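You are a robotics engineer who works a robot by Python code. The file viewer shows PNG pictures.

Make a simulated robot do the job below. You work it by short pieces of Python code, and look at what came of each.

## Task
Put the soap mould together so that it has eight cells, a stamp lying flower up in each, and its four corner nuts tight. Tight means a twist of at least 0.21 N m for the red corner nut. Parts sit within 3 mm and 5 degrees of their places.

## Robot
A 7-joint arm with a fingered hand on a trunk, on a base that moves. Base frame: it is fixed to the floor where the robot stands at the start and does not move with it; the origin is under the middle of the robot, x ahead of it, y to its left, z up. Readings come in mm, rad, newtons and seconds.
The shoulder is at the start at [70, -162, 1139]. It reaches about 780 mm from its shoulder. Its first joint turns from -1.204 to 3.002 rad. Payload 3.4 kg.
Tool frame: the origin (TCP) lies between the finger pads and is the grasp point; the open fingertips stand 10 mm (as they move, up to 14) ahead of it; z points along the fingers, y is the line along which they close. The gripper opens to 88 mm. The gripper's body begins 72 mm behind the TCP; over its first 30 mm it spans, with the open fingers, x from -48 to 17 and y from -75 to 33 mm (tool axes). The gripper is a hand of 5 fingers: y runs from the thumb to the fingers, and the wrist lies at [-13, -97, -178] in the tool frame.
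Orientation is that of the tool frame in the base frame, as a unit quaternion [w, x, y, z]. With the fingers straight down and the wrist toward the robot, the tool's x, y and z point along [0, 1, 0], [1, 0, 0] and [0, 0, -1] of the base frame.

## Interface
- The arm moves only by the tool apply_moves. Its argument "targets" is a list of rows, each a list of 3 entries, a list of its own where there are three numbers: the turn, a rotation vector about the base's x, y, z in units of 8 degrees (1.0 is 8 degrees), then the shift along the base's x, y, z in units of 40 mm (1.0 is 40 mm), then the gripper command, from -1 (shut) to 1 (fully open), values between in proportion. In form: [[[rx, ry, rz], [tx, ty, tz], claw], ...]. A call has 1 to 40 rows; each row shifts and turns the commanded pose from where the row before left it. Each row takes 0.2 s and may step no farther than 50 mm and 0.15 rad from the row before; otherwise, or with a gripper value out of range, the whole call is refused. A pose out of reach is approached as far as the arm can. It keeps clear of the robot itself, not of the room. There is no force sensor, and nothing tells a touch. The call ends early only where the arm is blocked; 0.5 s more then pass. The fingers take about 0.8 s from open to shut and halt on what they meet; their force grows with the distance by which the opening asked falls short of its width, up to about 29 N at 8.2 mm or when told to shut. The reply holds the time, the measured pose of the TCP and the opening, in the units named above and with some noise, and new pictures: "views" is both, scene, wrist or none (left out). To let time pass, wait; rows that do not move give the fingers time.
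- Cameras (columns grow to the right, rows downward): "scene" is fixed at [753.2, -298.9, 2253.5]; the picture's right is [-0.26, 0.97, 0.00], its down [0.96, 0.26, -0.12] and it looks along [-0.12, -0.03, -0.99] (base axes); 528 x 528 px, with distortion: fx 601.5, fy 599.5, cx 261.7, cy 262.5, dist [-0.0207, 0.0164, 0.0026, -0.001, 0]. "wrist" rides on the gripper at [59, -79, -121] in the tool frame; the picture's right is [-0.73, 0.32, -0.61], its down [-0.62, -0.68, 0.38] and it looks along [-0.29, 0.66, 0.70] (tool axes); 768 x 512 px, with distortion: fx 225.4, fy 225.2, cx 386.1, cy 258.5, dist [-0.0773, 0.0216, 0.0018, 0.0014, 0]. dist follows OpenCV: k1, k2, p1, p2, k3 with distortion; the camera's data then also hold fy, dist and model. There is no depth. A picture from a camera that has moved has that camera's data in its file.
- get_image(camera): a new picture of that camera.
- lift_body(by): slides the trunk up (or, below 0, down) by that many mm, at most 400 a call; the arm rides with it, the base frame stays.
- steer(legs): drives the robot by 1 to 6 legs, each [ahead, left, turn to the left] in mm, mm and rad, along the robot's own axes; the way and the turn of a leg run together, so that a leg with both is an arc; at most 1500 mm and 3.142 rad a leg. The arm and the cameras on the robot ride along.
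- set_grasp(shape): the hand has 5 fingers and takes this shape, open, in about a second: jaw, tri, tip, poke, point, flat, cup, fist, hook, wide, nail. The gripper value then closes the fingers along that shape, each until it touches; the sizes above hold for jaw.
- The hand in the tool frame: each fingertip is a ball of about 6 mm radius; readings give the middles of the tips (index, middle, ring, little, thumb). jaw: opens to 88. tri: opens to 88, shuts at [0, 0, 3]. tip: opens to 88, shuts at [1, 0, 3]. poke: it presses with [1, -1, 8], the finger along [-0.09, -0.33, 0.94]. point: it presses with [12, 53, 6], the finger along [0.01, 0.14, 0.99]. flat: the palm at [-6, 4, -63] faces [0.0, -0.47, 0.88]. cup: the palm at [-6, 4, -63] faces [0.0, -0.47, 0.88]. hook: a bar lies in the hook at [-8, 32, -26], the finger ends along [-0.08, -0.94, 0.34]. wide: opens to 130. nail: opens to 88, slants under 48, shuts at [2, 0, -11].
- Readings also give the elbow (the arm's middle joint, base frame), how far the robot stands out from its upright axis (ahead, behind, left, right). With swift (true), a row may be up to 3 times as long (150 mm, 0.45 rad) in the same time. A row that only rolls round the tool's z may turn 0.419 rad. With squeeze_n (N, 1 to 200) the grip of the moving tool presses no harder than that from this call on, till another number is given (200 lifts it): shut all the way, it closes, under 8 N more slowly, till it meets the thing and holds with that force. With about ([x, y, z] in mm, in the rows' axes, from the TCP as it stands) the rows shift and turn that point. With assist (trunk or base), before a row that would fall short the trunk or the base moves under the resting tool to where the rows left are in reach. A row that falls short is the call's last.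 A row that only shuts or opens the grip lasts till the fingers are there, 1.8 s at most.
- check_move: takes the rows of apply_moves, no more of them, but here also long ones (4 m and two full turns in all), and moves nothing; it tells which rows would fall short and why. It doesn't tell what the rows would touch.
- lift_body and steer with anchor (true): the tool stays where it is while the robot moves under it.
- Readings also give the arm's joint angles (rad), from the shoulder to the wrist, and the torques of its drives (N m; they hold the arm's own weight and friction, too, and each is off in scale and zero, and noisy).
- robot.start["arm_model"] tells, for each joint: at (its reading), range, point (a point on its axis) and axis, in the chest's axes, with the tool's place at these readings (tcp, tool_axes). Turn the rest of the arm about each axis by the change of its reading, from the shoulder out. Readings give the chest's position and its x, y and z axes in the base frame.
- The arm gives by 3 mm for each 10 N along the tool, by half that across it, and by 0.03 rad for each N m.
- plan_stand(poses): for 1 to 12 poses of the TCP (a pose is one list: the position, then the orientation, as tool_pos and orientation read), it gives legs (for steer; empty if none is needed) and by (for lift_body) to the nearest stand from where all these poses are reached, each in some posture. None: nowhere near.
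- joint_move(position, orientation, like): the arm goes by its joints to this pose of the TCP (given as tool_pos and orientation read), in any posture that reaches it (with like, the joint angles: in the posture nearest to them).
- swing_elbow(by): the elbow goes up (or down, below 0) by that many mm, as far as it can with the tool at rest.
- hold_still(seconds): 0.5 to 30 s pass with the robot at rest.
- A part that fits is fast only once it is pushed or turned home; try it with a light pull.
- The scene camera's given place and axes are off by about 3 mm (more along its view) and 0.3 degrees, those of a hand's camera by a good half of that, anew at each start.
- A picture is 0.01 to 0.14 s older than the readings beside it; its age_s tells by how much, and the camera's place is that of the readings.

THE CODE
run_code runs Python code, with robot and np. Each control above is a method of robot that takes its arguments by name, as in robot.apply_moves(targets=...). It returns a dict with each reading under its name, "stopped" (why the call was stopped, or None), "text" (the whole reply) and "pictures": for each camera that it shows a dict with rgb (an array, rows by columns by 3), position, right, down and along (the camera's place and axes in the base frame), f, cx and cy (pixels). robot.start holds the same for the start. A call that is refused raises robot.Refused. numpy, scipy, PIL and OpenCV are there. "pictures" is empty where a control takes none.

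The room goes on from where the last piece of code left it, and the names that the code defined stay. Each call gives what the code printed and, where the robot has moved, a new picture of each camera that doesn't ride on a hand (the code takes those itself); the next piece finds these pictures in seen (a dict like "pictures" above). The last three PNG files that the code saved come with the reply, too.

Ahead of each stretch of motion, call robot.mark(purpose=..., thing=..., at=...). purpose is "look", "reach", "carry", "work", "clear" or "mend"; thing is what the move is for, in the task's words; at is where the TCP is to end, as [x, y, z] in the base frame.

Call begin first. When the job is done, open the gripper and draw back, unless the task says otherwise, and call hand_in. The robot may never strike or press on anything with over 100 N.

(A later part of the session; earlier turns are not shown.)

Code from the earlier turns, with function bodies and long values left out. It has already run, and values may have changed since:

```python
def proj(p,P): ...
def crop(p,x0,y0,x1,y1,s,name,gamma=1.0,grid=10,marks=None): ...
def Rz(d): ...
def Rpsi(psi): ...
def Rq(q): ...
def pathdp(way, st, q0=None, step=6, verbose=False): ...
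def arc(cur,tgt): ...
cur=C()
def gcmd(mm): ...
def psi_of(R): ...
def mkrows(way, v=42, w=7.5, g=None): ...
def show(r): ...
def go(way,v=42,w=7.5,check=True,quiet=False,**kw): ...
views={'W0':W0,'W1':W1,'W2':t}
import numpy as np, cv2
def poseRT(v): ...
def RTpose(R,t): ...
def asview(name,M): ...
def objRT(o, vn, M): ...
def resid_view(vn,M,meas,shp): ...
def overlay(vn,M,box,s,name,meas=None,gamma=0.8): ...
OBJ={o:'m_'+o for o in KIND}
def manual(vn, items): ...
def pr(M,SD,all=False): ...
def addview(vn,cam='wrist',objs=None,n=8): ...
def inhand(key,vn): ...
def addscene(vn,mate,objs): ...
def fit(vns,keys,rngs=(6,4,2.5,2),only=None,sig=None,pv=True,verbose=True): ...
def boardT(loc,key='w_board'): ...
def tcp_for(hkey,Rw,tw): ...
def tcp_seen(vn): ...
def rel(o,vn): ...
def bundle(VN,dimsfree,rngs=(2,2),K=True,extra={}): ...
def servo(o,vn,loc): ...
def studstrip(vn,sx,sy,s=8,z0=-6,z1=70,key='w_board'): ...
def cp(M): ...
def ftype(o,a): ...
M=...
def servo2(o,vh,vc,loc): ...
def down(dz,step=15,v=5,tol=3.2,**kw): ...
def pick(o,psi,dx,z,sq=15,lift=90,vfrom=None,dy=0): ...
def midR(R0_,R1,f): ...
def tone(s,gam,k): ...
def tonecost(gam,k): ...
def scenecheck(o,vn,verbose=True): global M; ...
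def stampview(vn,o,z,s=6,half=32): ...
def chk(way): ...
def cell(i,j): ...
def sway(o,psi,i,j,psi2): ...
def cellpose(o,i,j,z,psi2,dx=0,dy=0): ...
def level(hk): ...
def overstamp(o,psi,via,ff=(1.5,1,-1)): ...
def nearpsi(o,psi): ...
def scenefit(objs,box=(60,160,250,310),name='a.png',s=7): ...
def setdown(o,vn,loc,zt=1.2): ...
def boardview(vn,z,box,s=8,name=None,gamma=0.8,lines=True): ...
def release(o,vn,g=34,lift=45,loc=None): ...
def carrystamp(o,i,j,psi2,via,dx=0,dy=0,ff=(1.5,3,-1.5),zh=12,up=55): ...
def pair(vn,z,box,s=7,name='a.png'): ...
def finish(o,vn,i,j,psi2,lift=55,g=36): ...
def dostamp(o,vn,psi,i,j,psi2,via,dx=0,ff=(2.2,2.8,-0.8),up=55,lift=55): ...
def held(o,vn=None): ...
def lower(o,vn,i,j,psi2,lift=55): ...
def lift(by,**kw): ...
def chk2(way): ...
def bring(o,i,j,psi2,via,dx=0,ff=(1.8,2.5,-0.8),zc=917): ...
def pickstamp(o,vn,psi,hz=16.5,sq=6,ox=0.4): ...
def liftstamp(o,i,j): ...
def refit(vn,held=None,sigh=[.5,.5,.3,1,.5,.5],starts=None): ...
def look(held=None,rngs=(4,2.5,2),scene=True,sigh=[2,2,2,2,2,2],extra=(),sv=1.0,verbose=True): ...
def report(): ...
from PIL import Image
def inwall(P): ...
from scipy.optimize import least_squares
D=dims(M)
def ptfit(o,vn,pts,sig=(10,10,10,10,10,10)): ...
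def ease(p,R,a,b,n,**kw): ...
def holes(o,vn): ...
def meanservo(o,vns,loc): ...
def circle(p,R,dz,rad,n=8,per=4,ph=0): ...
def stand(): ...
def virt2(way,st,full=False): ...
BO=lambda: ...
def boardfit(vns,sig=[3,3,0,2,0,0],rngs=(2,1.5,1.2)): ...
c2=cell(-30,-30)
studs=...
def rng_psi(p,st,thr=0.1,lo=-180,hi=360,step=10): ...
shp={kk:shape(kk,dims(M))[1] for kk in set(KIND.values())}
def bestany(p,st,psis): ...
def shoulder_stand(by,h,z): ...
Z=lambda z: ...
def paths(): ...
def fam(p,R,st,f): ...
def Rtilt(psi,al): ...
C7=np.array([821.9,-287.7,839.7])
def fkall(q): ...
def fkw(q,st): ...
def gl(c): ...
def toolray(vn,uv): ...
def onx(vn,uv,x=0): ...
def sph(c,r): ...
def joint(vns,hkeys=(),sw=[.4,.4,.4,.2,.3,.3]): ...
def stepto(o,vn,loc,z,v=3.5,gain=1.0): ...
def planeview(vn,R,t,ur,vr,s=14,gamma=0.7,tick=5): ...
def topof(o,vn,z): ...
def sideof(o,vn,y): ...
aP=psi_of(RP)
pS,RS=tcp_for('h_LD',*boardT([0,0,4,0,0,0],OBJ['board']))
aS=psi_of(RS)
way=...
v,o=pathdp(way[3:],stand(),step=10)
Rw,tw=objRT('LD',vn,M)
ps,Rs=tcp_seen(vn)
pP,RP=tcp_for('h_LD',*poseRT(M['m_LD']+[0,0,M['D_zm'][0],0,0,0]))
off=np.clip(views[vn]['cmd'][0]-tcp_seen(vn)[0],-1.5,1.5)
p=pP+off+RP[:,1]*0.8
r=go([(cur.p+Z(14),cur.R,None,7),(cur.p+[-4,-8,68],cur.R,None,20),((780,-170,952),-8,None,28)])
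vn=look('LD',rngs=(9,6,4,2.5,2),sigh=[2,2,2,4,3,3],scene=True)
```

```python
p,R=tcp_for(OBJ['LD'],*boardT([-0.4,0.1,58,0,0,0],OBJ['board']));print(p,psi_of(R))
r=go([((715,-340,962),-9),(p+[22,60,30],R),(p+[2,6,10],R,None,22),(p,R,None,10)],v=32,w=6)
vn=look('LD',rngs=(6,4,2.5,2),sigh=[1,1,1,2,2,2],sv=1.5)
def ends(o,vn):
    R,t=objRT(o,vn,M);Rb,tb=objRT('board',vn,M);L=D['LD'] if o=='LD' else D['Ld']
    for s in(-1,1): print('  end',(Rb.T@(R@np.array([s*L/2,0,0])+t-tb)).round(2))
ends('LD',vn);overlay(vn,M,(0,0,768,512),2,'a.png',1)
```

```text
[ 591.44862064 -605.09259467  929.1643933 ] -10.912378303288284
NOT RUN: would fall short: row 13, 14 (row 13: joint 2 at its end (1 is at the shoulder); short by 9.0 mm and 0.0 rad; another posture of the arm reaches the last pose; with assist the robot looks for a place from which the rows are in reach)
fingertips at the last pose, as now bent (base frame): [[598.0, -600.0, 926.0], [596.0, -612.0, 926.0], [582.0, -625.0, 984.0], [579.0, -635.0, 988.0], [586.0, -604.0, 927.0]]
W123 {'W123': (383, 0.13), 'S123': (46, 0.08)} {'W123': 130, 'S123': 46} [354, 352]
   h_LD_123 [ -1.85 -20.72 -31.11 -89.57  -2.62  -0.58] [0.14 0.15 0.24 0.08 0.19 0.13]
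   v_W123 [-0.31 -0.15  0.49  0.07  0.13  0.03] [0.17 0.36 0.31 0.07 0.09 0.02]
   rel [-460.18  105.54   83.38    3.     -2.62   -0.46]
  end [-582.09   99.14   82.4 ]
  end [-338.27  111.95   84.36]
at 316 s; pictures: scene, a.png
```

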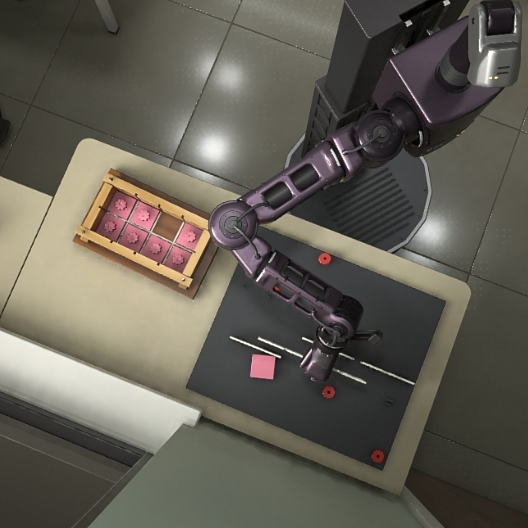

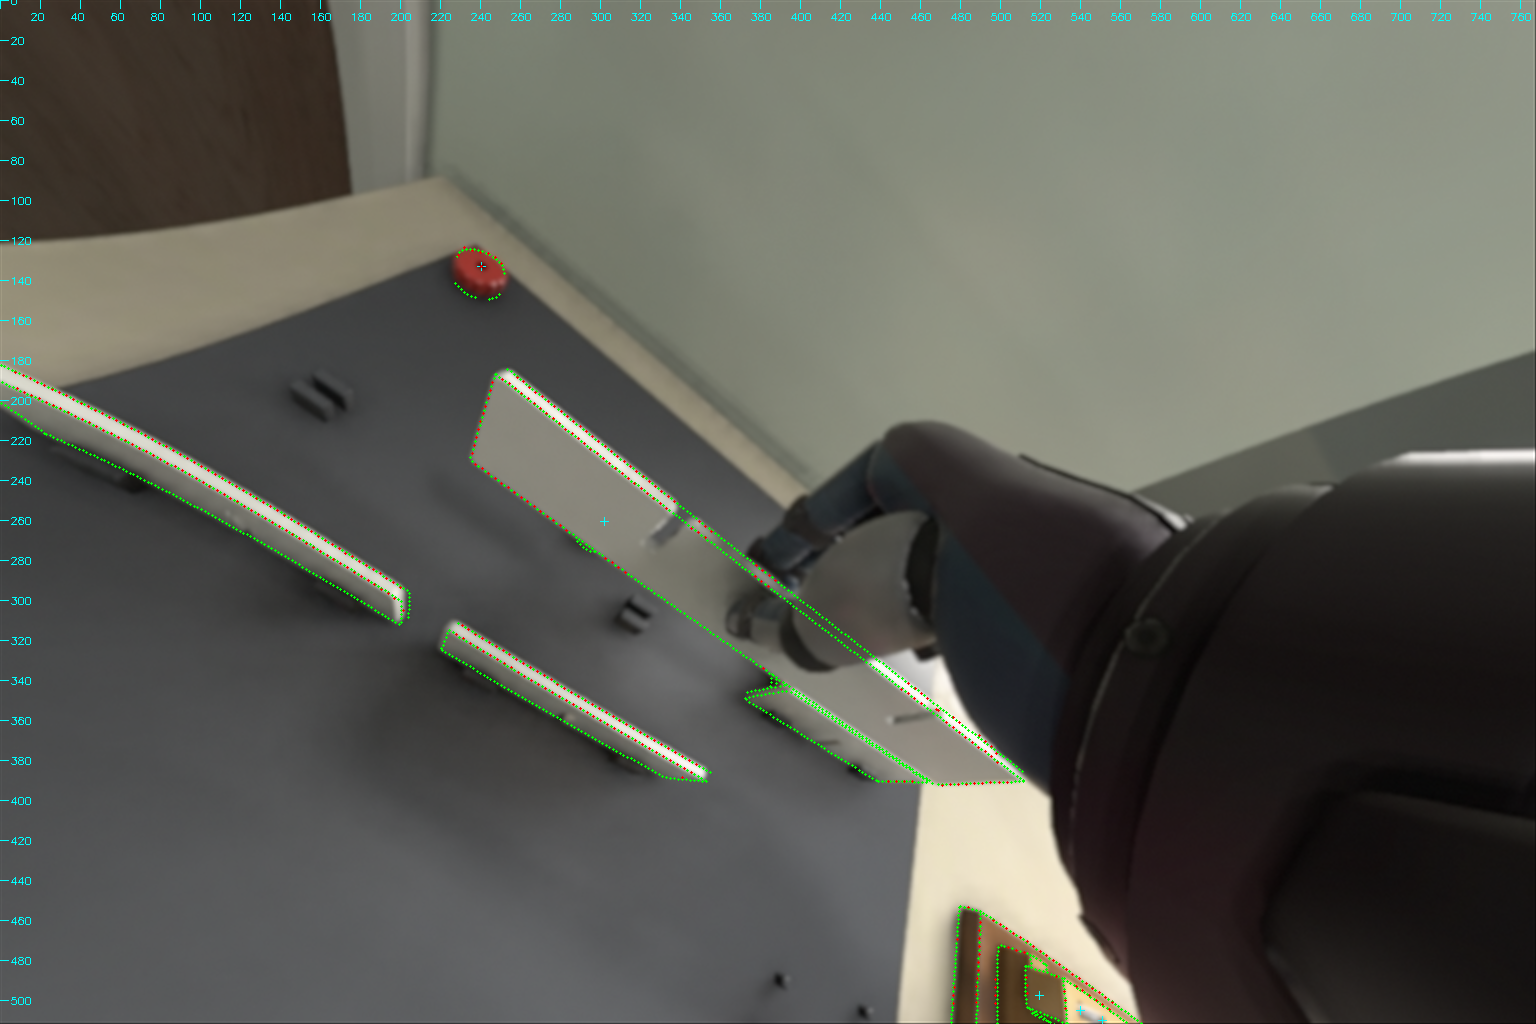

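```python
xh=Rpsi(9)[:,0]
Tt=[('LDb',(591,-605,876),Rpsi(-11)),('LDhi',(591,-605,940),Rpsi(-11)),('D1',(786,-290,862),Rpsi(-7)),('D2',(745,-130,862),Rpsi(-7)),('D3',(763,12,862),Rpsi(-7)),('D3hi',(763,12,920),Rpsi(-7)),
('Dr',cell(60,25)+Z(70),Rpsi(-100)),('Dl',cell(-60,25)+Z(70),Rpsi(-100)),('Dr80',cell(60,-25)+Z(70),Rpsi(80)),('Dl80',cell(-60,-25)+Z(70),Rpsi(80)),('c2',c2+Z(17),Rpsi(-78)),('c2hi',c2+Z(80),Rpsi(-78)),('c2+',c2+Z(17),Rpsi(95)),
('pk',C7-10*xh,Rtilt(9,-45)),('put9',(820,-400,866),Rtilt(9,62)),('put30',(820,-400,866),Rtilt(30,62)),('put50',(820,-400,866),Rtilt(50,62))]
for st in [(181,-128,25,1163),(172,-220,25,1163),(168,-260,25,1163),(168,-260,25,1210),(168,-260,12,1163),(160,-335,25,1163),(160,-335,25,1210),(160,-335,35,1190)]:
    print(st,' '.join('%s %.2f'%(nm,fam(np.array(p,float),R,st,'R')[0]) for nm,p,R in Tt))
    print('      N', ['%.2f'%max(fam(np.array([*M['m_N%d'%i][:2],835]),Rpsi(a),st,'R')[0] for a in range(-40,130,20)) for i in(1,2,3,4)])
    for k,v in studs.items(): print('     ',k,''.join('#' if fam(v+Z(12),Rpsi(a),st,'R')[0]>0.12 else '.' for a in range(-180,180,10)))
```

```text
(181, -128, 25, 1163) LDb 0.46 LDhi 0.30 D1 0.48 D2 0.27 D3 0.30 D3hi 0.28 Dr 0.31 Dl -1.00 Dr80 -1.00 Dl80 0.19 c2 0.45 c2hi 0.40 c2+ 0.01 pk 0.67 put9 0.05 put30 0.29 put50 0.14
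      N ['0.38', '0.62', '0.84', '-1.00']
      FL ............###############.........
      FR ......############..................
      NL ................##############......
      NR ....#################...............
(172, -220, 25, 1163) LDb 0.44 LDhi 0.29 D1 0.40 D2 0.28 D3 0.33 D3hi 0.30 Dr 0.08 Dl -1.00 Dr80 0.11 Dl80 0.36 c2 0.11 c2hi 0.07 c2+ 0.27 pk 0.76 put9 -1.00 put30 0.10 put50 0.49
      N ['0.41', '0.66', '0.81', '-1.00']
      FL ..............##############........
      FR ........##############..............
      NL .....................###########....
      NR .....####################...........
(168, -260, 25, 1163) LDb 0.33 LDhi 0.26 D1 0.37 D2 0.30 D3 0.32 D3hi 0.31 Dr -1.00 Dl -1.00 Dr80 0.26 Dl80 0.45 c2 -1.00 c2hi -1.00 c2+ 0.35 pk 0.92 put9 -1.00 put30 0.06 put50 0.41
      N ['0.46', '0.66', '0.80', '-1.00']
      FL ...............##############.......
      FR .........###############............
      NL ......................##########....
      NR ......####################..........
(168, -260, 25, 1210) LDb 0.41 LDhi 0.30 D1 0.42 D2 0.31 D3 0.31 D3hi 0.33 Dr 0.05 Dl -1.00 Dr80 0.32 Dl80 0.50 c2 -1.00 c2hi -1.00 c2+ 0.38 pk 0.80 put9 0.02 put30 0.10 put50 0.45
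      N ['0.57', '0.76', '0.82', '-1.00']
      FL ...............###############......
      FR ........################............
      NL .....................############...
      NR ....#######################.........
(168, -260, 12, 1163) LDb 0.33 LDhi 0.27 D1 0.43 D2 0.35 D3 -1.00 D3hi -1.00 Dr -1.00 Dl -1.00 Dr80 0.20 Dl80 0.44 c2 -1.00 c2hi -1.00 c2+ 0.27 pk 0.88 put9 0.04 put30 0.14 put50 0.48
      N ['0.61', '0.66', '0.49', '-1.00']
      FL ...............###############......
      FR ...........#############............
      NL ......................#########.....
      NR .........##################.........
(160, -335, 25, 1163) LDb 0.15 LDhi 0.08 D1 0.37 D2 0.31 D3 -1.00 D3hi -1.00 Dr -1.00 Dl -1.00 Dr80 0.49 Dl80 0.50 c2 -1.00 c2hi -1.00 c2+ 0.50 pk 1.06 put9 -1.00 put30 0.05 put50 0.30
      N ['0.61', '0.71', '0.59', '-1.00']
      FL ..................########.####.....
      FR ..........################..........
      NL .........................#######....
      NR .........#####################......
(160, -335, 25, 1210) LDb 0.24 LDhi 0.13 D1 0.39 D2 0.34 D3 -1.00 D3hi -1.00 Dr -1.00 Dl -1.00 Dr80 0.56 Dl80 0.56 c2 -1.00 c2hi -1.00 c2+ 0.47 pk 1.00 put9 0.03 put30 0.08 put50 0.37
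      N ['0.71', '0.79', '-1.00', '-1.00']
      FL ................##.#############....
      FR ..........################..........
      NL .......................############.
      NR .........######################.....
(160, -335, 35, 1190) LDb 0.21 LDhi 0.11 D1 0.35 D2 0.30 D3 -1.00 D3hi 0.25 Dr 0.03 Dl -1.00 Dr80 0.46 Dl80 0.45 c2 -1.00 c2hi -1.00 c2+ 0.64 pk 0.87 put9 -1.00 put30 0.02 put50 0.27
      N ['0.55', '0.67', '0.79', '-1.00']
      FL ................##############......
      FR .......###################..........
      NL ........................##########..
      NR ......##########################....
at 316 s; pictures: none, as the robot has not moved
```

```python
robot.mark(purpose='carry',thing='long divider',at=[float(x) for x in pS])
r=lift(47)
def drive(tgt):
    r0=cur.r;x,y,h=r0['robot x, y, heading'];leg=arc((x,y,np.degrees(h)),tgt)
    d0=cur.p-np.array(r0['tool_pos']);dR=cur.R@Rq(r0['orientation']).T
    r=robot.steer(legs=[leg]);h1=r['robot x, y, heading'][2];Q=Rz(np.degrees(h1-h))
    cur.p=np.array(r['tool_pos'])+Q@d0;cur.R=Q@dR@Q.T@Rq(r['orientation']);cur.r=r;show(r);print(r['robot x, y, heading'],r['chest position']);return r
r=drive((167,-260,25))
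p,R=tcp_for(OBJ['LD'],*boardT([-0.4,0.1,58,0,0,0],OBJ['board']))
rows,_,_,_=mkrows([(p+[15,15,35],R),(p,R),(p-Z(56),R)],v=45);print(robot.check_move(targets=rows)['text'][:200])
```

```text
t 316.8 pos [780.4, -171.4, 1000.2] d [ 0.4 -1.4  1.2] psi -8.0 dR [ 0.1 -0.1 -0. ] gap 0.0 stopped None
   q [1.461, 1.623, -1.573, 2.101, 0.867, -1.391, 1.496] tq [4.53, 1.39, 5.19, -0.78, -0.38, 0.12, -0.02]
[185.0, -132.5, 1207.2]
t 318.7 pos [717.0, -502.4, 1000.5] d [-0.1 -1.5  1.2] psi -27.6 dR [ 0.  -0.1 -0. ] gap 0.0 stopped None
   q [1.461, 1.625, -1.573, 2.1, 0.869, -1.389, 1.494] tq [3.91, 1.72, 5.0, -0.29, -0.47, 0.09, 0.07]
[168.9, -264.9, 0.444] [169.9, -265.8, 1206.7]
every row is in reach
fingertips at the last pose, as now bent (base frame): [[599.0, -599.0, 870.0], [596.0, -612.0, 871.0], [581.0, -626.0, 928.0], [578.0, -635.0, 932.0], [586.0, -604.0, 871.0]]
at 319 s; pictures: scene
```

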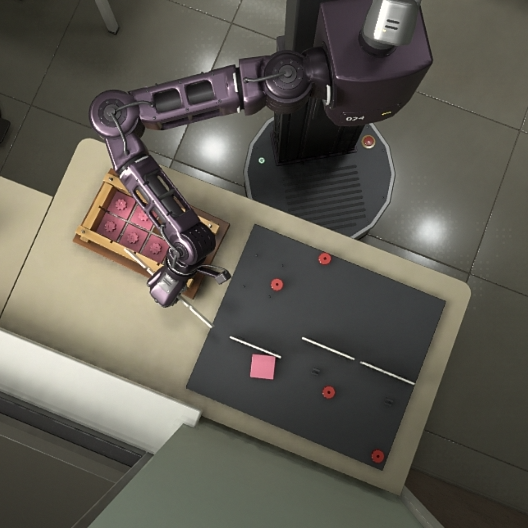

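```python
ff=np.array([1.5,1.5,-1])
r=go([(p+ff+[14,12,32],R),(p+ff+[2,2,10],R,None,20),(p+ff,R,None,8)],v=32,w=6)
vn=look('LD',rngs=(6,4,2.5,2),sigh=[1,1,1,2,2,2],sv=1.5)
ends('LD',vn);overlay(vn,M,(0,0,768,512),2,'a.png',1)
```

```text
t 321.3 pos [593.0, -603.2, 929.2] d [0.1 0.4 1. ] psi -11.1 dR [ 0.2  0.1 -0.2] gap 0.0 stopped None
   q [1.389, 2.189, -1.927, 2.236, 0.62, -0.684, 1.189] tq [-2.21, 2.06, 4.03, 0.17, -0.29, 0.24, 0.05]
W124 {'W124': (666, 0.27), 'S124': (42, 0.27)} {'W124': 129, 'S124': 42} [559]
   h_LD_124 [ -2.21 -20.83 -32.69 -90.41  -4.31  -0.19] [0.16 0.4  0.22 0.08 0.21 0.14]
   v_W124 [-0.3   0.37  0.35 -0.19 -0.12 -0.1 ] [0.1  0.1  0.08 0.04 0.05 0.03]
   rel [-1.09  0.89 56.68 -1.04 -1.83  0.44]
  end [-123.15    3.11   57.61]
  end [120.96  -1.33  55.75]
at 321 s; pictures: scene, a.png
```

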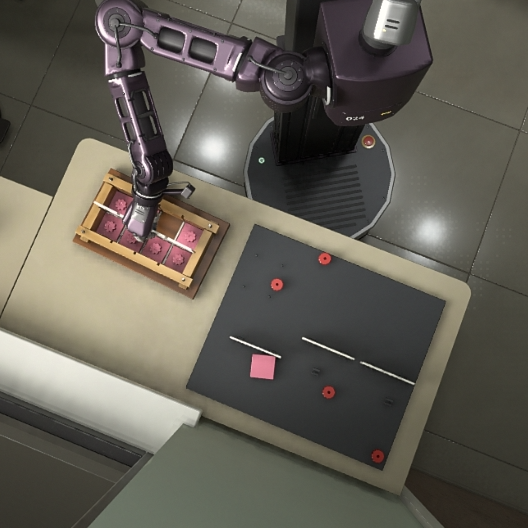

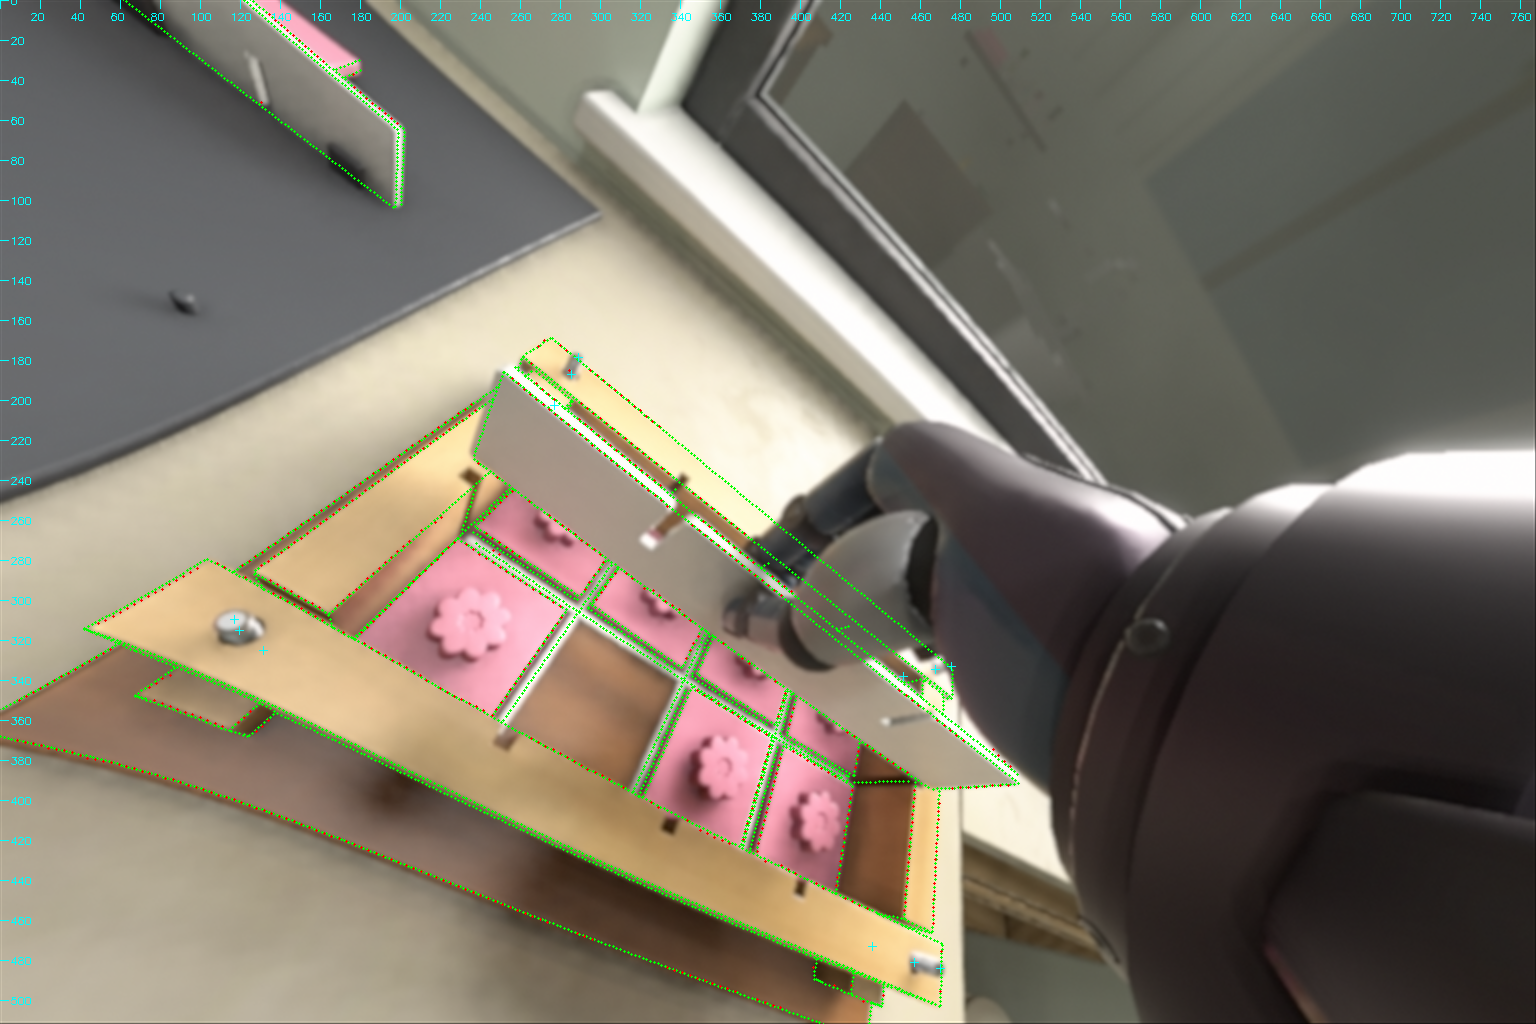

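```python
def multifit(o,vn,starts,sig=[1,1,1,2,2,2],rngs=(3,2,1.5),scene=True):
    k=views[vn]['objs'][o];vs=[vn]+(['S'+vn[1:]] if scene and 'S'+vn[1:] in views else []);v0=M['v_'+vn].copy();out=[]
    for h in starts:
        M[k][:]=h;M['v_'+vn][:]=v0
        me=fit(vs,[k],rngs=rngs,sig={k:sig},only=[x for x in views[vn]['objs'] if x!='board'],verbose=False)
        sc=[round(float(np.exp(-0.5*(resid_view(v,M,{o:me[v][o]},shp)/(0.4 if v[0]=='W' else .25))**2).sum())) for v in vs if o in me[v]]
        print(M[k].round(2),sc,[len(me[v].get(o,[])) for v in vs],rel(o,vn).round(2));out.append((sum(sc),M[k].copy(),M['v_'+vn].copy()))
    _,M[k][:],M['v_'+vn][:]=max(out,key=lambda x:x[0])
multifit('LD',vn,[M['h_LD_124'].copy(),M['h_LD_123'].copy(),M['h_LD_123']+[0,0,0,-.8,0,.4],M['h_LD_123']+[-1,0,-.5,0,-1,0]])
ends('LD',vn);overlay(vn,M,(215,165,530,410),5,'a.png',1);overlay('S124',M,(80,185,210,265),10,'b.png',1)
```

```text
[ -2.23 -20.59 -32.69 -90.48  -4.33  -0.28] [110, 28] [130, 41] [-1.26  0.86 56.83 -1.   -1.99  0.48]
[ -2.24 -20.5  -32.6  -90.49  -4.27  -0.31] [104, 28] [123, 42] [-1.34  0.86 56.92 -1.01 -1.94  0.46]
[ -2.24 -20.51 -32.61 -90.5   -4.3   -0.34] [110, 29] [134, 44] [-1.33  0.86 56.92 -1.02 -1.97  0.43]
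[ -2.29 -20.5  -32.59 -90.49  -4.34  -0.32] [109, 28] [128, 42] [-1.34  0.81 56.93 -1.01 -2.01  0.45]
  end [-123.38    3.06   57.82]
  end [120.73  -1.33  56.01]
at 321 s; pictures: a.png, b.png
```

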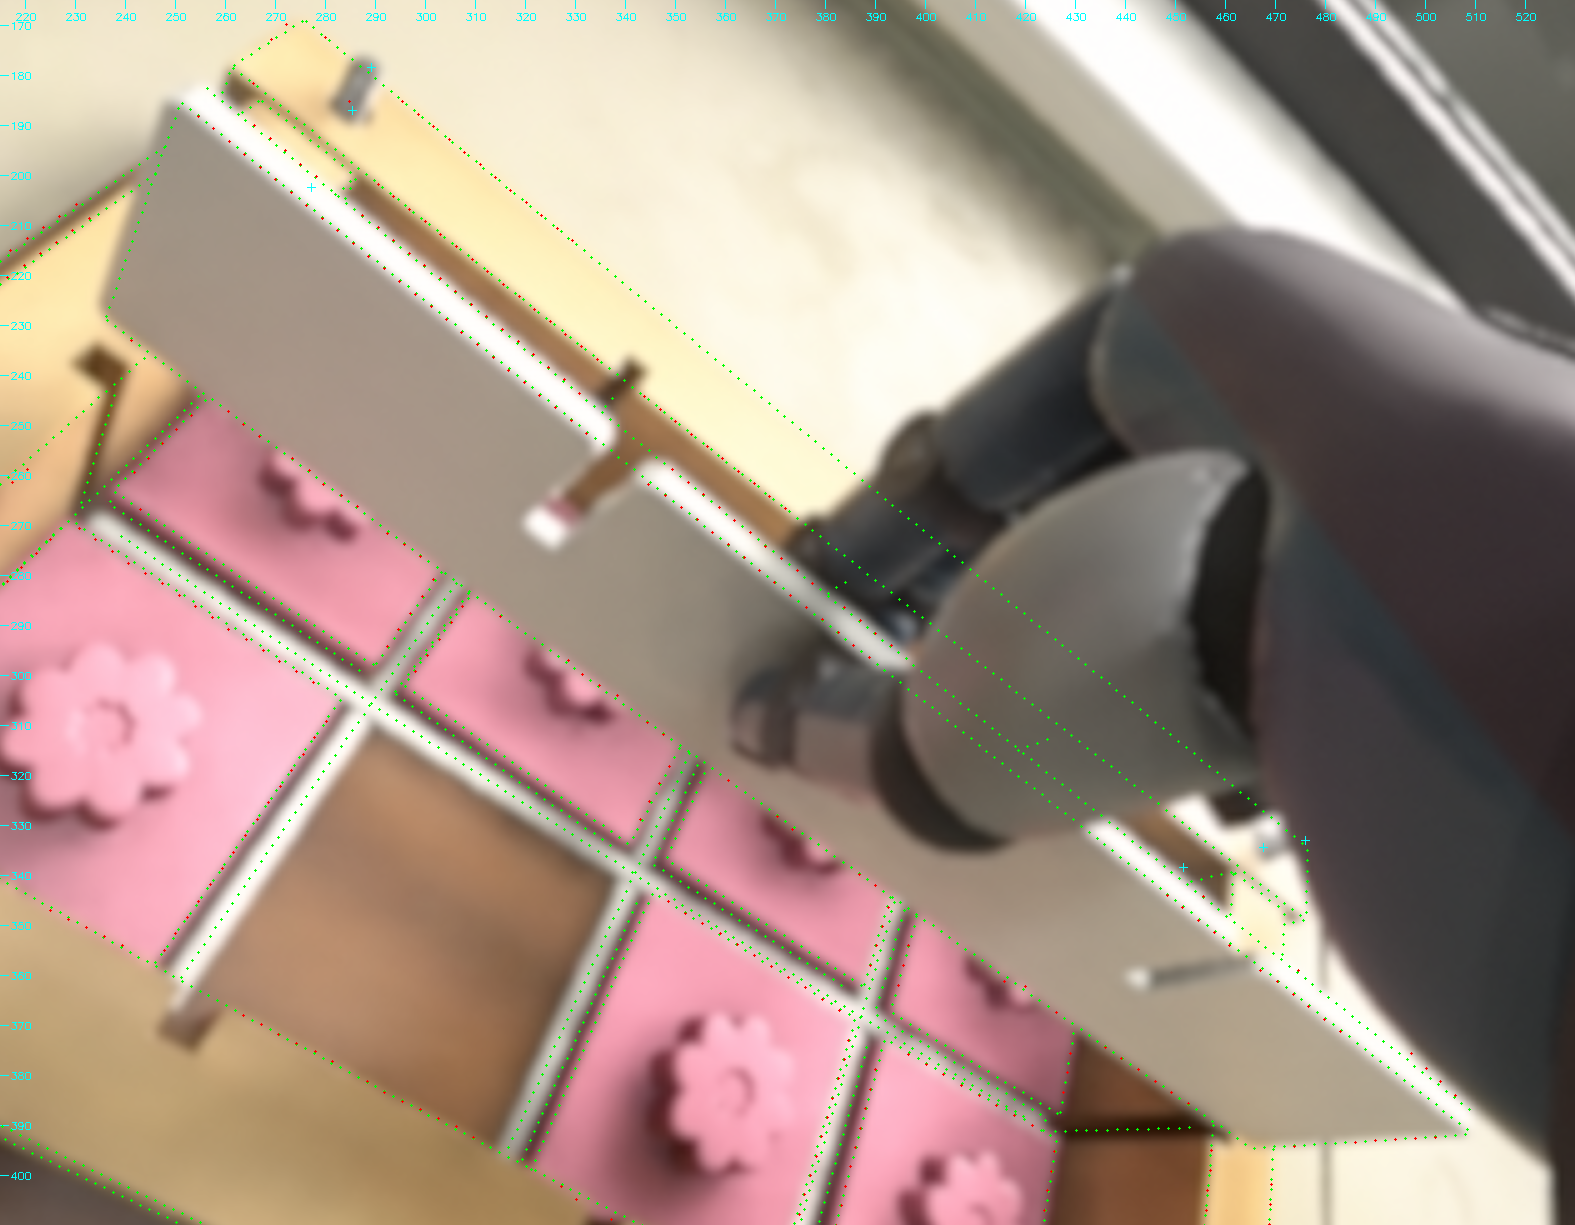

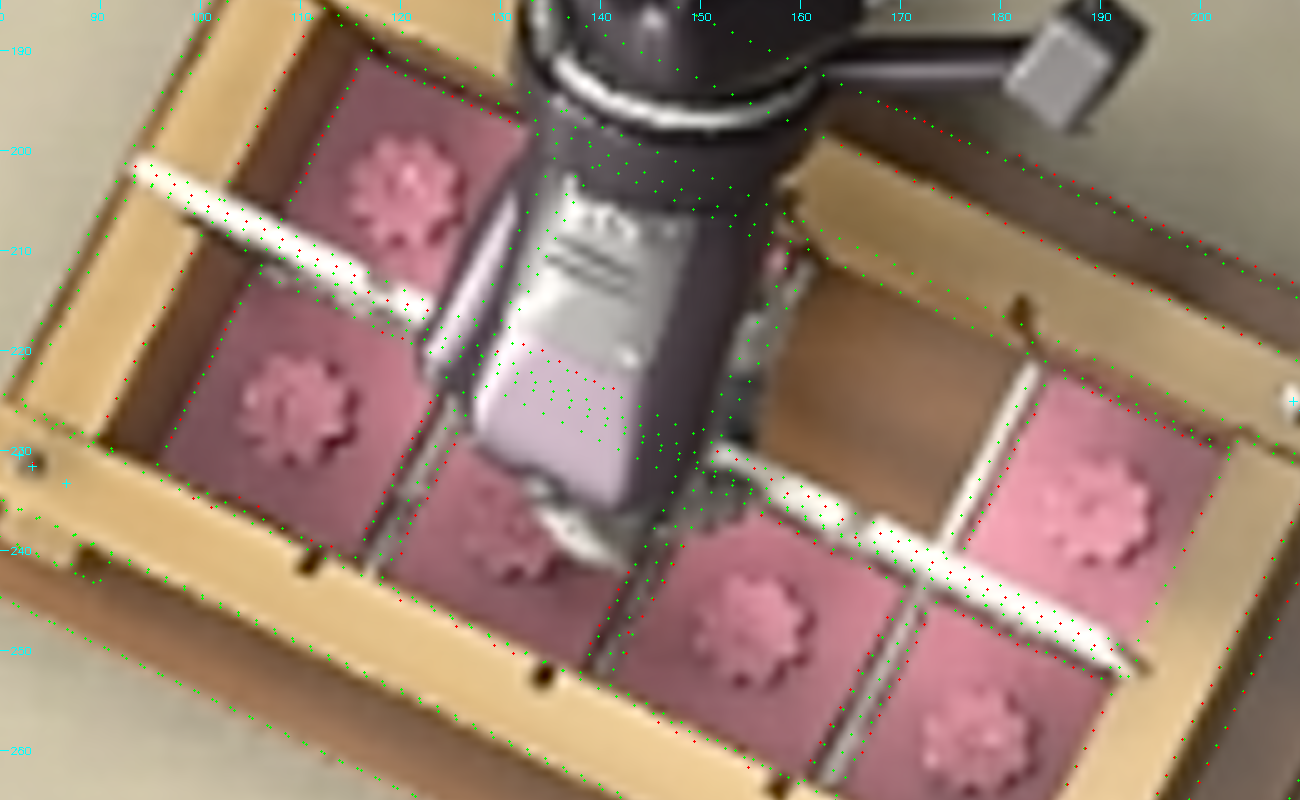

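```python
from scipy.ndimage import map_coordinates,gaussian_filter1d
HANDPOLY=np.array([[356,300],[368,278],[392,243],[432,214],[470,205],[768,215],[768,512],[545,512],[520,400],[465,335],[410,345],[380,335],[358,322]],np.float32)
def edgemeas(vn,R,t,segs,rng,poly=None,step=3,minc=10):
    V=asview(vn,M);im=(V['rgb'].astype(np.float32)/255)**2.0;out=[];s_=np.arange(-rng-1,rng+1.01,0.25)
    for si,(a,b) in enumerate(segs):
        a=np.array(a,float);b=np.array(b,float);ua,ub=proj(V,np.array([a,b])@R.T+t)
        n=int(np.clip(np.linalg.norm(ua-ub)/step,2,60))
        for f in (np.arange(n)+.5)/n:
            P=a+(b-a)*f;u,u2=proj(V,np.array([P,P+(b-a)*1e-3])@R.T+t);d=(u2-u)/np.linalg.norm(u2-u);nn=np.array([-d[1],d[0]])
            if not(6<u[0]<762 and 6<u[1]<506) or cv2.pointPolygonTest(HANDPOLY if poly is None else poly,(float(u[0]),float(u[1])),True)>-3: continue
            pr=np.mean([[map_coordinates(im[...,c],(u+k_*d+np.outer(s_,nn))[:,::-1].T,order=3,prefilter=False) for c in range(3)] for k_ in(-1,0,1)],0)
            g=np.linalg.norm(np.gradient(pr,axis=1),axis=0);i=g[4:-4].argmax()+4
            if i<=4 or i>=len(g)-5: continue
            con=np.linalg.norm(np.sqrt(pr[:,max(i-6,0)])-np.sqrt(pr[:,min(i+6,len(g)-1)]))*255
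            if con<minc: continue
            dd=0.5*(g[i-1]-g[i+1])/(g[i-1]-2*g[i]+g[i+1]);out.append((P,u+nn*(s_[i]+dd*.25),nn,si))
    return out
def divsegs(o,vn):
    R,t=objRT(o,vn,M);c=R.T@(np.array(asview(vn,M)['position'])-t);sy=np.sign(c[1]);L=(D['LD'] if o=='LD' else D['Ld'])/2;y=sy*D['td']/2;h=D['hd'];S=[]
    sl=[-60,0,60] if o=='LD' else [0];br=[-L+2]+[x+d for x in sl for d in(-5,5)]+[L-2];parts=list(zip(br[::2],br[1::2]));full=[(-L+2,L-2)]
    for a,b in (full if o=='LD' else parts): S.append(((a,y,0),(b,y,0)))
    for a,b in (parts if o=='LD' else full): S+=[((a,y,h),(b,y,h)),((a,-y,h),(b,-y,h))]
    for sx in(-1,1):
        if c[0]*sx<L: S.append(((sx*L,y,3),(sx*L,y,h-3)))
        else: S.append(((sx*L,-y,3),(sx*L,-y,h-3)))
    return S
def divfit(o,vn,rngs=(4,2.5,1.5,1.5),sig=(1.5,1.5,1.5,2,2,2),poly=None,name=None,box=(215,165,530,410),s=5):
    k=views[vn]['objs'][o];x0=M[k].copy();V=asview(vn,M)
    for rng in rngs:
        ms=edgemeas(vn,*objRT(o,vn,M),divsegs(o,vn),rng,poly);P=np.array([m[0] for m in ms]);U=np.array([m[1] for m in ms]);N=np.array([m[2] for m in ms])
        def f(x):
            M[k][:]=x;R,t=objRT(o,vn,M);return np.r_[((proj(V,P@R.T+t)-U)*N).sum(1)/0.3,(x-x0)/np.array(sig)]
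        so=least_squares(f,M[k].copy(),loss='cauchy',f_scale=max(1.3,rng/1.5));M[k][:]=so.x
    rr=so.fun[:-6]*.3;si=np.array([m[3] for m in ms])
    print('  ',k,M[k].round(2),len(ms),'res',np.median(np.abs(rr)).round(2),[(int((si==i).sum()),float(np.median(rr[si==i]).round(2))) for i in np.unique(si)])
    print('   rel',rel(o,vn).round(2))
    if name:
        R,t=objRT(o,vn,M);im=crop(views[vn],*box,s,None)
        for u_,col in((proj(V,P@R.T+t),(0,255,0)),(U,(255,0,0))):
            for q in u_: cv2.circle(im,(int(round((q[0]-box[0])*s)),int(round((q[1]-box[1])*s))),1,col,-1)
        Image.fromarray(im).save(name)
divfit('LD','W123');divfit('LD','W124',name='a.png');ends('LD','W124')
```

```text
h_LD_123 [ -2.34 -21.57 -29.29 -88.89  -1.56   0.3 ] 178 res 0.13 [(49, 0.09), (35, 0.06), (34, -0.05), (4, 0.38), (4, -0.28), (8, -0.11), (6, 0.12), (11, -0.1), (3, 0.1), (12, 0.01), (12, -0.13)]
   rel [-459.31  105.09   85.2     3.67   -1.56    0.42]
   h_LD_124 [ -3.04 -19.53 -31.05 -90.17  -3.69   0.2 ] 185 res 0.13 [(46, -0.04), (35, -0.21), (34, 0.17), (7, 0.11), (7, 0.08), (7, -0.08), (5, 0.17), (16, -0.03), (4, 0.41), (12, 0.0), (12, 0.03)]
   rel [-2.3   0.01 58.45 -0.68 -1.37  0.96]
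  end [-124.35    1.48   60.49]
  end [119.76  -1.47  56.42]
at 321 s; pictures: a.png
```

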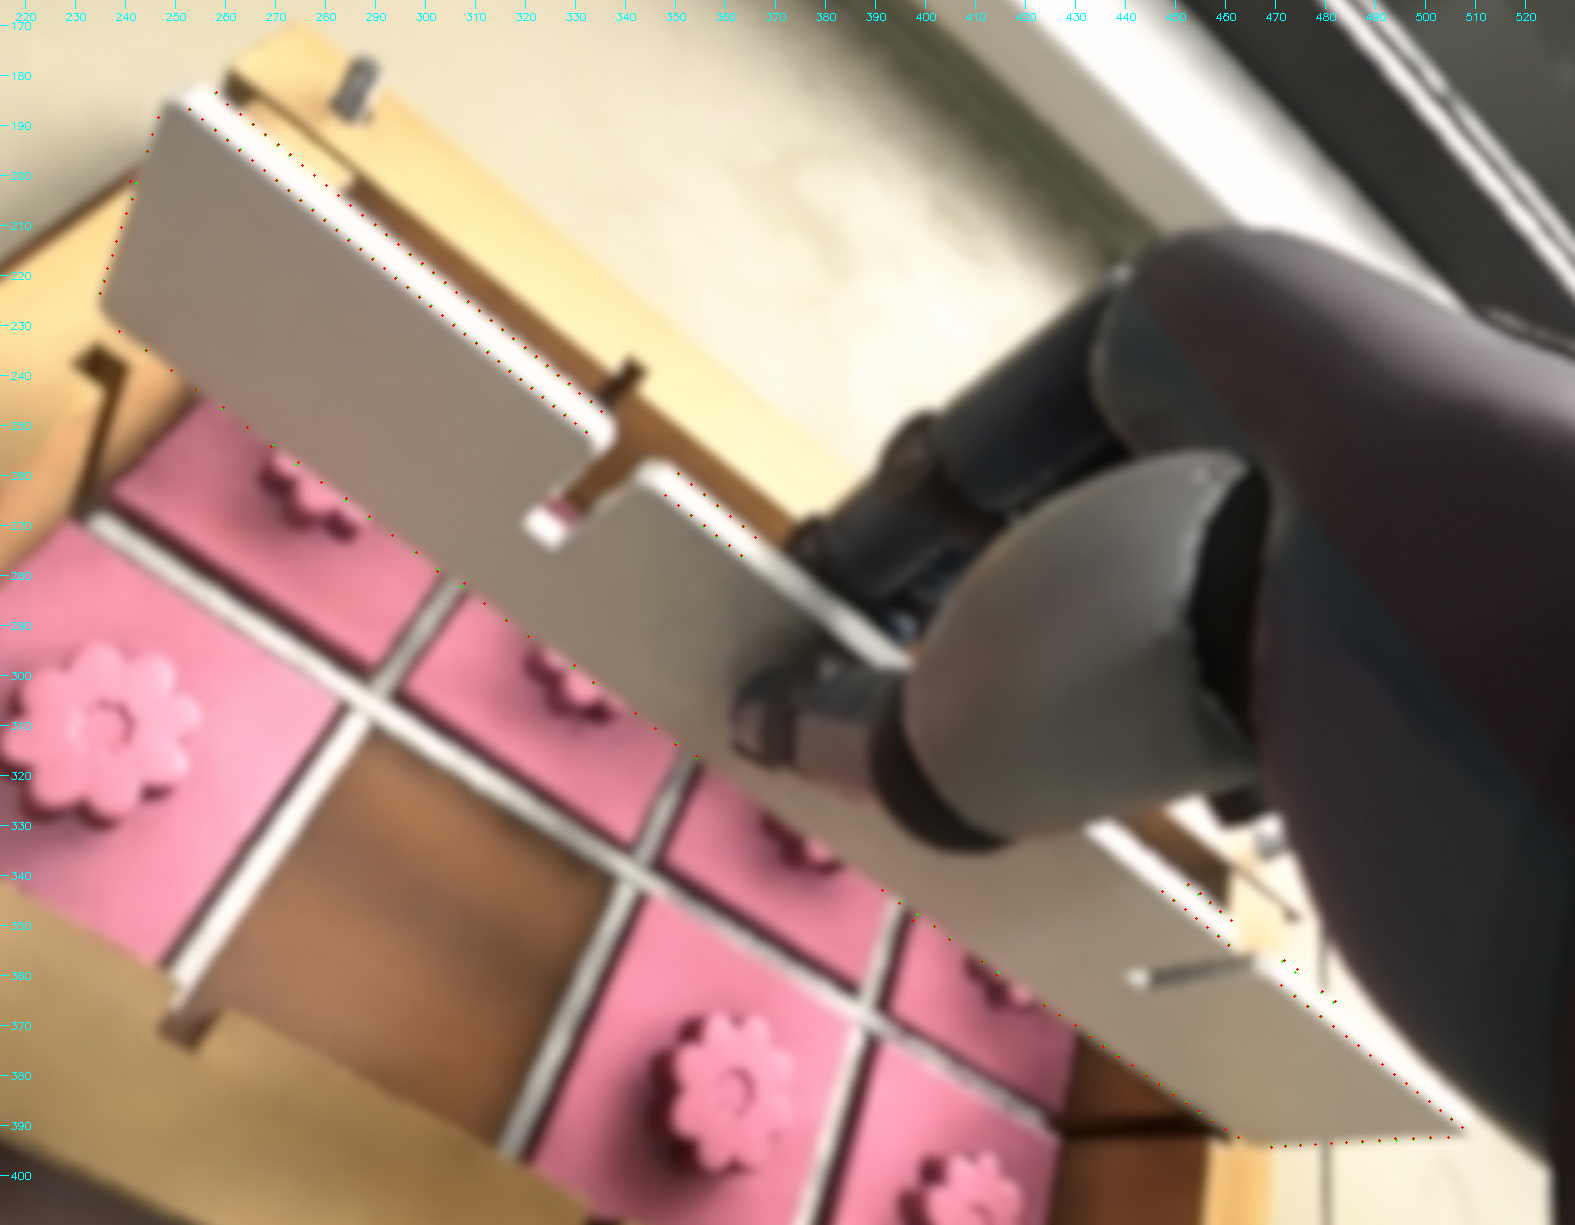

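```python
M['h_LD_124'][:]=[-2.5,-20.1,-31.9,-90.33,-4.0,-0.05]
p,R=servo('LD','W124',[-0.5,0.1,50.5,0,0,0]);print(p-cur.p,psi_of(R))
r=go([(p+Z(1.5),R,None,3),(p,R,None,2)],w=0.8)
def lookdiv(o,name='a.png',poly=None,box=(215,165,530,410),s=5,sig=(1,1,1,1.5,1.5,1.5)):
    vn=look(o,rngs=(4,2.5,1.5),sigh=list(sig),scene=False,verbose=False);k=OBJ[o];h1=M[k].copy();print(vn,M['v_'+vn].round(2),h1.round(2),'\n   rel',rel(o,vn).round(2));ends(o,vn)
    divfit(o,vn,sig=sig,name=name,poly=poly,box=box,s=s);ends(o,vn);M[k][:]=(M[k]+h1)/2;print('  mean',rel(o,vn).round(2),np.array(cur.r['fingertips'])[[0,1,4]].tolist());return vn
vn=lookdiv('LD')
```

```text
[-1.82523897 -0.49144377 -7.34502111] -10.016173477576844
t 322.4 pos [592.3, -604.3, 921.0] d [ 1.2 -0.2  0.2] psi -10.3 dR [ 0.1  0.1 -0.3] gap 0.0 stopped None
   q [1.44, 2.199, -1.995, 2.241, 0.52, -0.677, 1.216] tq [-2.31, 1.46, 4.02, 0.01, -0.29, 0.28, 0.06]
W125 [-0.99  0.03  0.19 -0.08 -0.1   0.05] [ -3.11 -19.29 -31.26 -90.54  -3.91   0.15] 
   rel [-1.99  0.17 51.52 -0.29  0.44  0.05]
  end [-124.06    0.78   51.62]
  end [120.09  -0.44  51.41]
   h_LD_125 [ -3.27 -19.46 -30.98 -90.44  -3.79   0.32] 187 res 0.11 [(47, -0.01), (35, -0.18), (34, 0.14), (7, 0.12), (7, 0.01), (8, -0.08), (6, 0.24), (16, -0.02), (2, 0.25), (13, -0.01), (12, -0.0)]
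   rel [-1.81 -0.01 51.79 -0.18  0.56  0.21]
  end [-123.89    0.36   52.24]
  end [120.26  -0.39  51.34]
  mean [-1.9   0.08 51.65 -0.23  0.5   0.13] [[7.6, 4.7, 4.6], [-5.0, 4.2, 2.2], [1.4, -5.9, 2.4]]
at 322 s; pictures: scene, a.png
```

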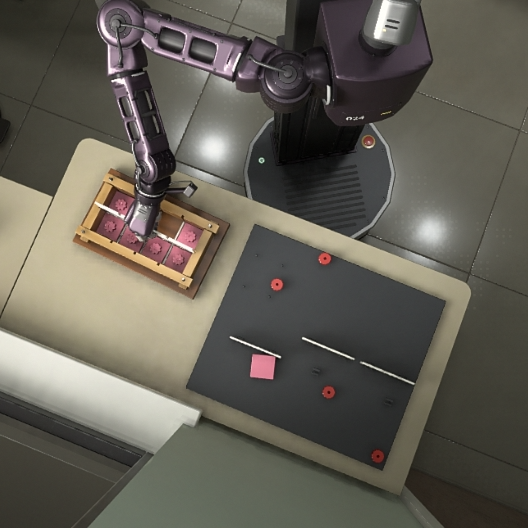

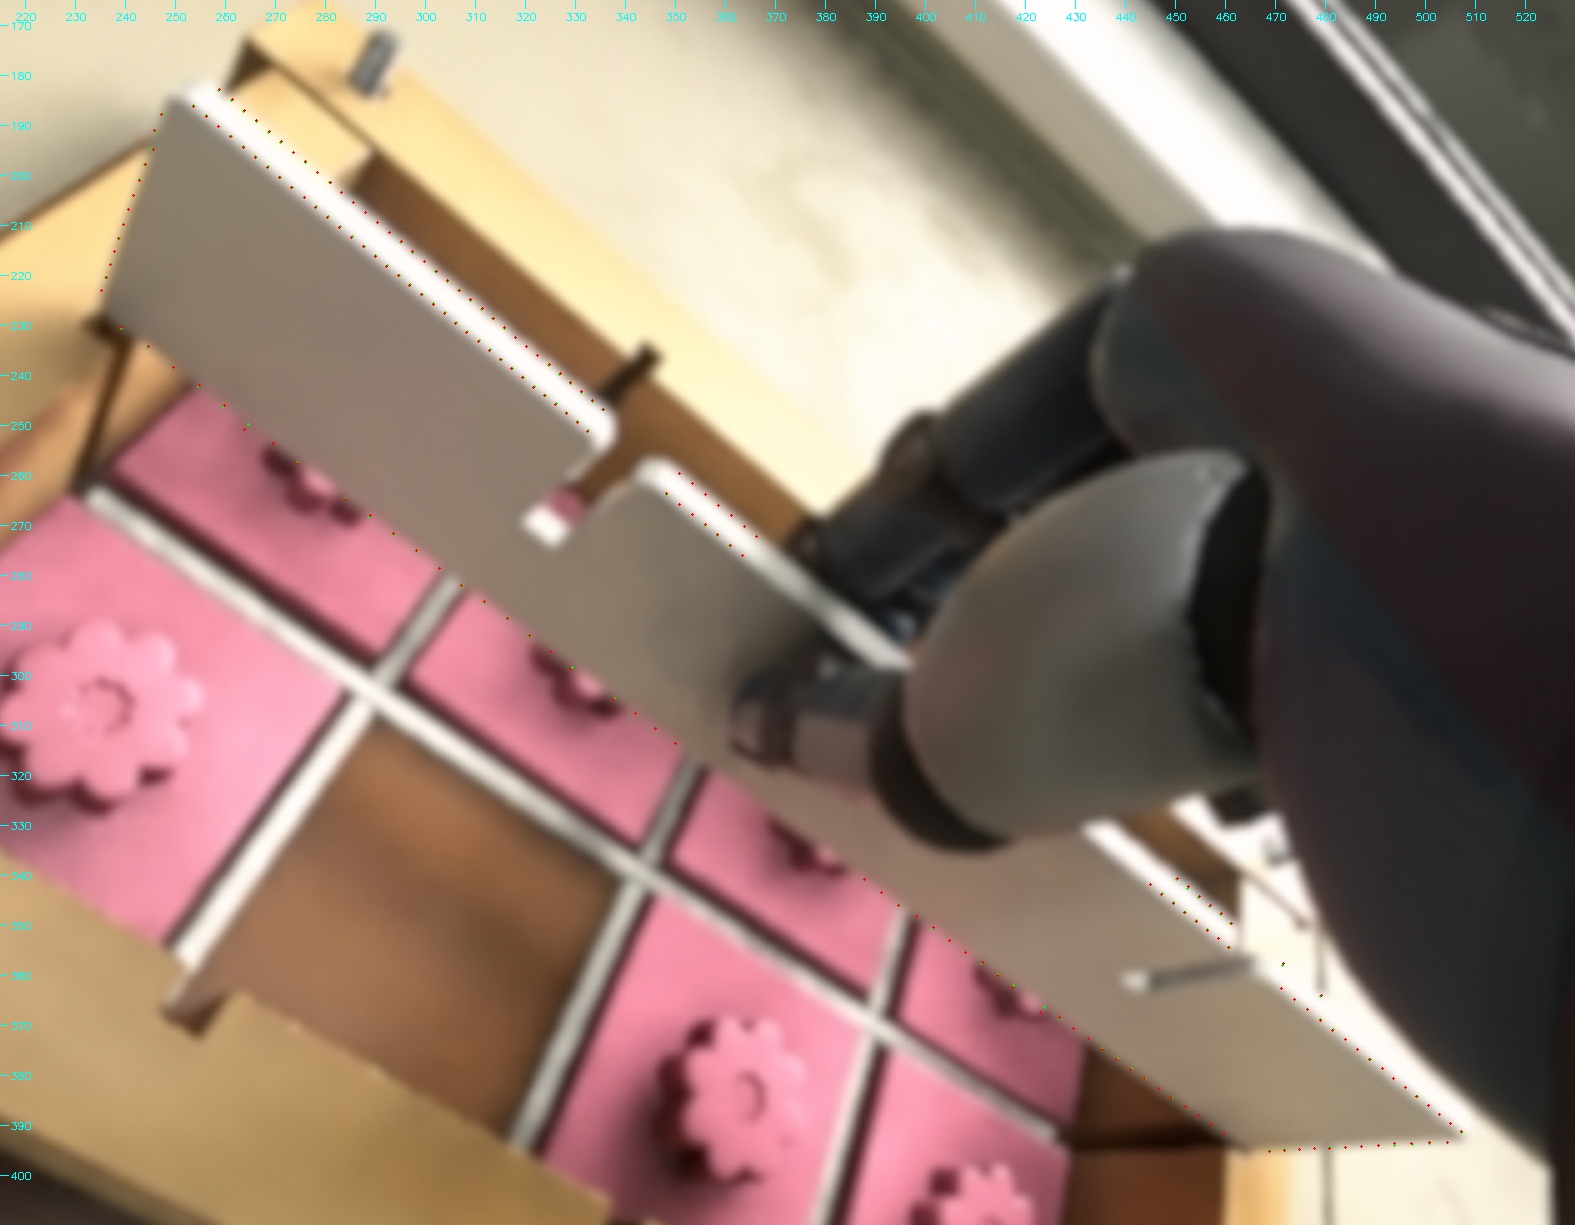

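```python
def wiggle(p,R,dz,dirv,amps):
    n=len(amps);return [(p+dirv*a-Z(dz*(i+1)/n),R,None,50) for i,a in enumerate(amps)]
Rb,tb=poseRT(M[OBJ['board']])
p,R=servo('LD',vn,[-0.4,0.1,49,0.0,0.3,0.1])
r=go([(p,R,None,1.5)]+wiggle(p,R,5.5,Rb[:,1],[0,0.8,0.4,-0.8,-0.4,0.3,0]),w=0.5)
vn=lookdiv('LD')
```

```text
t 324.8 pos [591.0, -604.7, 918.3] d [0.1 0.9 5.6] psi -9.7 dR [ 0.1 -0.7  0.1] gap 0.0 stopped None
   q [1.447, 2.196, -2.016, 2.224, 0.504, -0.651, 1.216] tq [-4.25, 0.98, -0.31, -0.3, 0.43, -0.1, -0.03]
W126 [ 0.12  0.42  0.85 -0.01  0.03  0.01] [ -3.88 -19.85 -31.36 -93.14  -3.84  -1.61] 
   rel [-0.75  0.16 47.51 -2.3   0.82 -1.34]
  end [-122.7     5.09   44.65]
  end [121.19  -4.76  50.37]
   h_LD_126 [ -1.39 -16.07 -34.91 -95.58  -4.32  -4.58] 145 res 0.32 [(47, -0.06), (1, -0.73), (30, -0.01), (9, -1.1), (6, 0.99), (4, 1.2), (18, -0.04), (10, 0.13), (7, -0.08), (13, 0.15)]
   rel [-4.57  2.87 44.18 -4.86  0.32 -4.12]
  end [-125.9    13.2    35.41]
  end [116.75  -7.47  52.94]
  mean [-2.66  1.51 45.84 -3.58  0.57 -2.73] [[7.6, 4.7, 4.6], [-5.3, 3.5, 3.2], [1.4, -5.9, 2.4]]
at 325 s; pictures: scene, a.png
```

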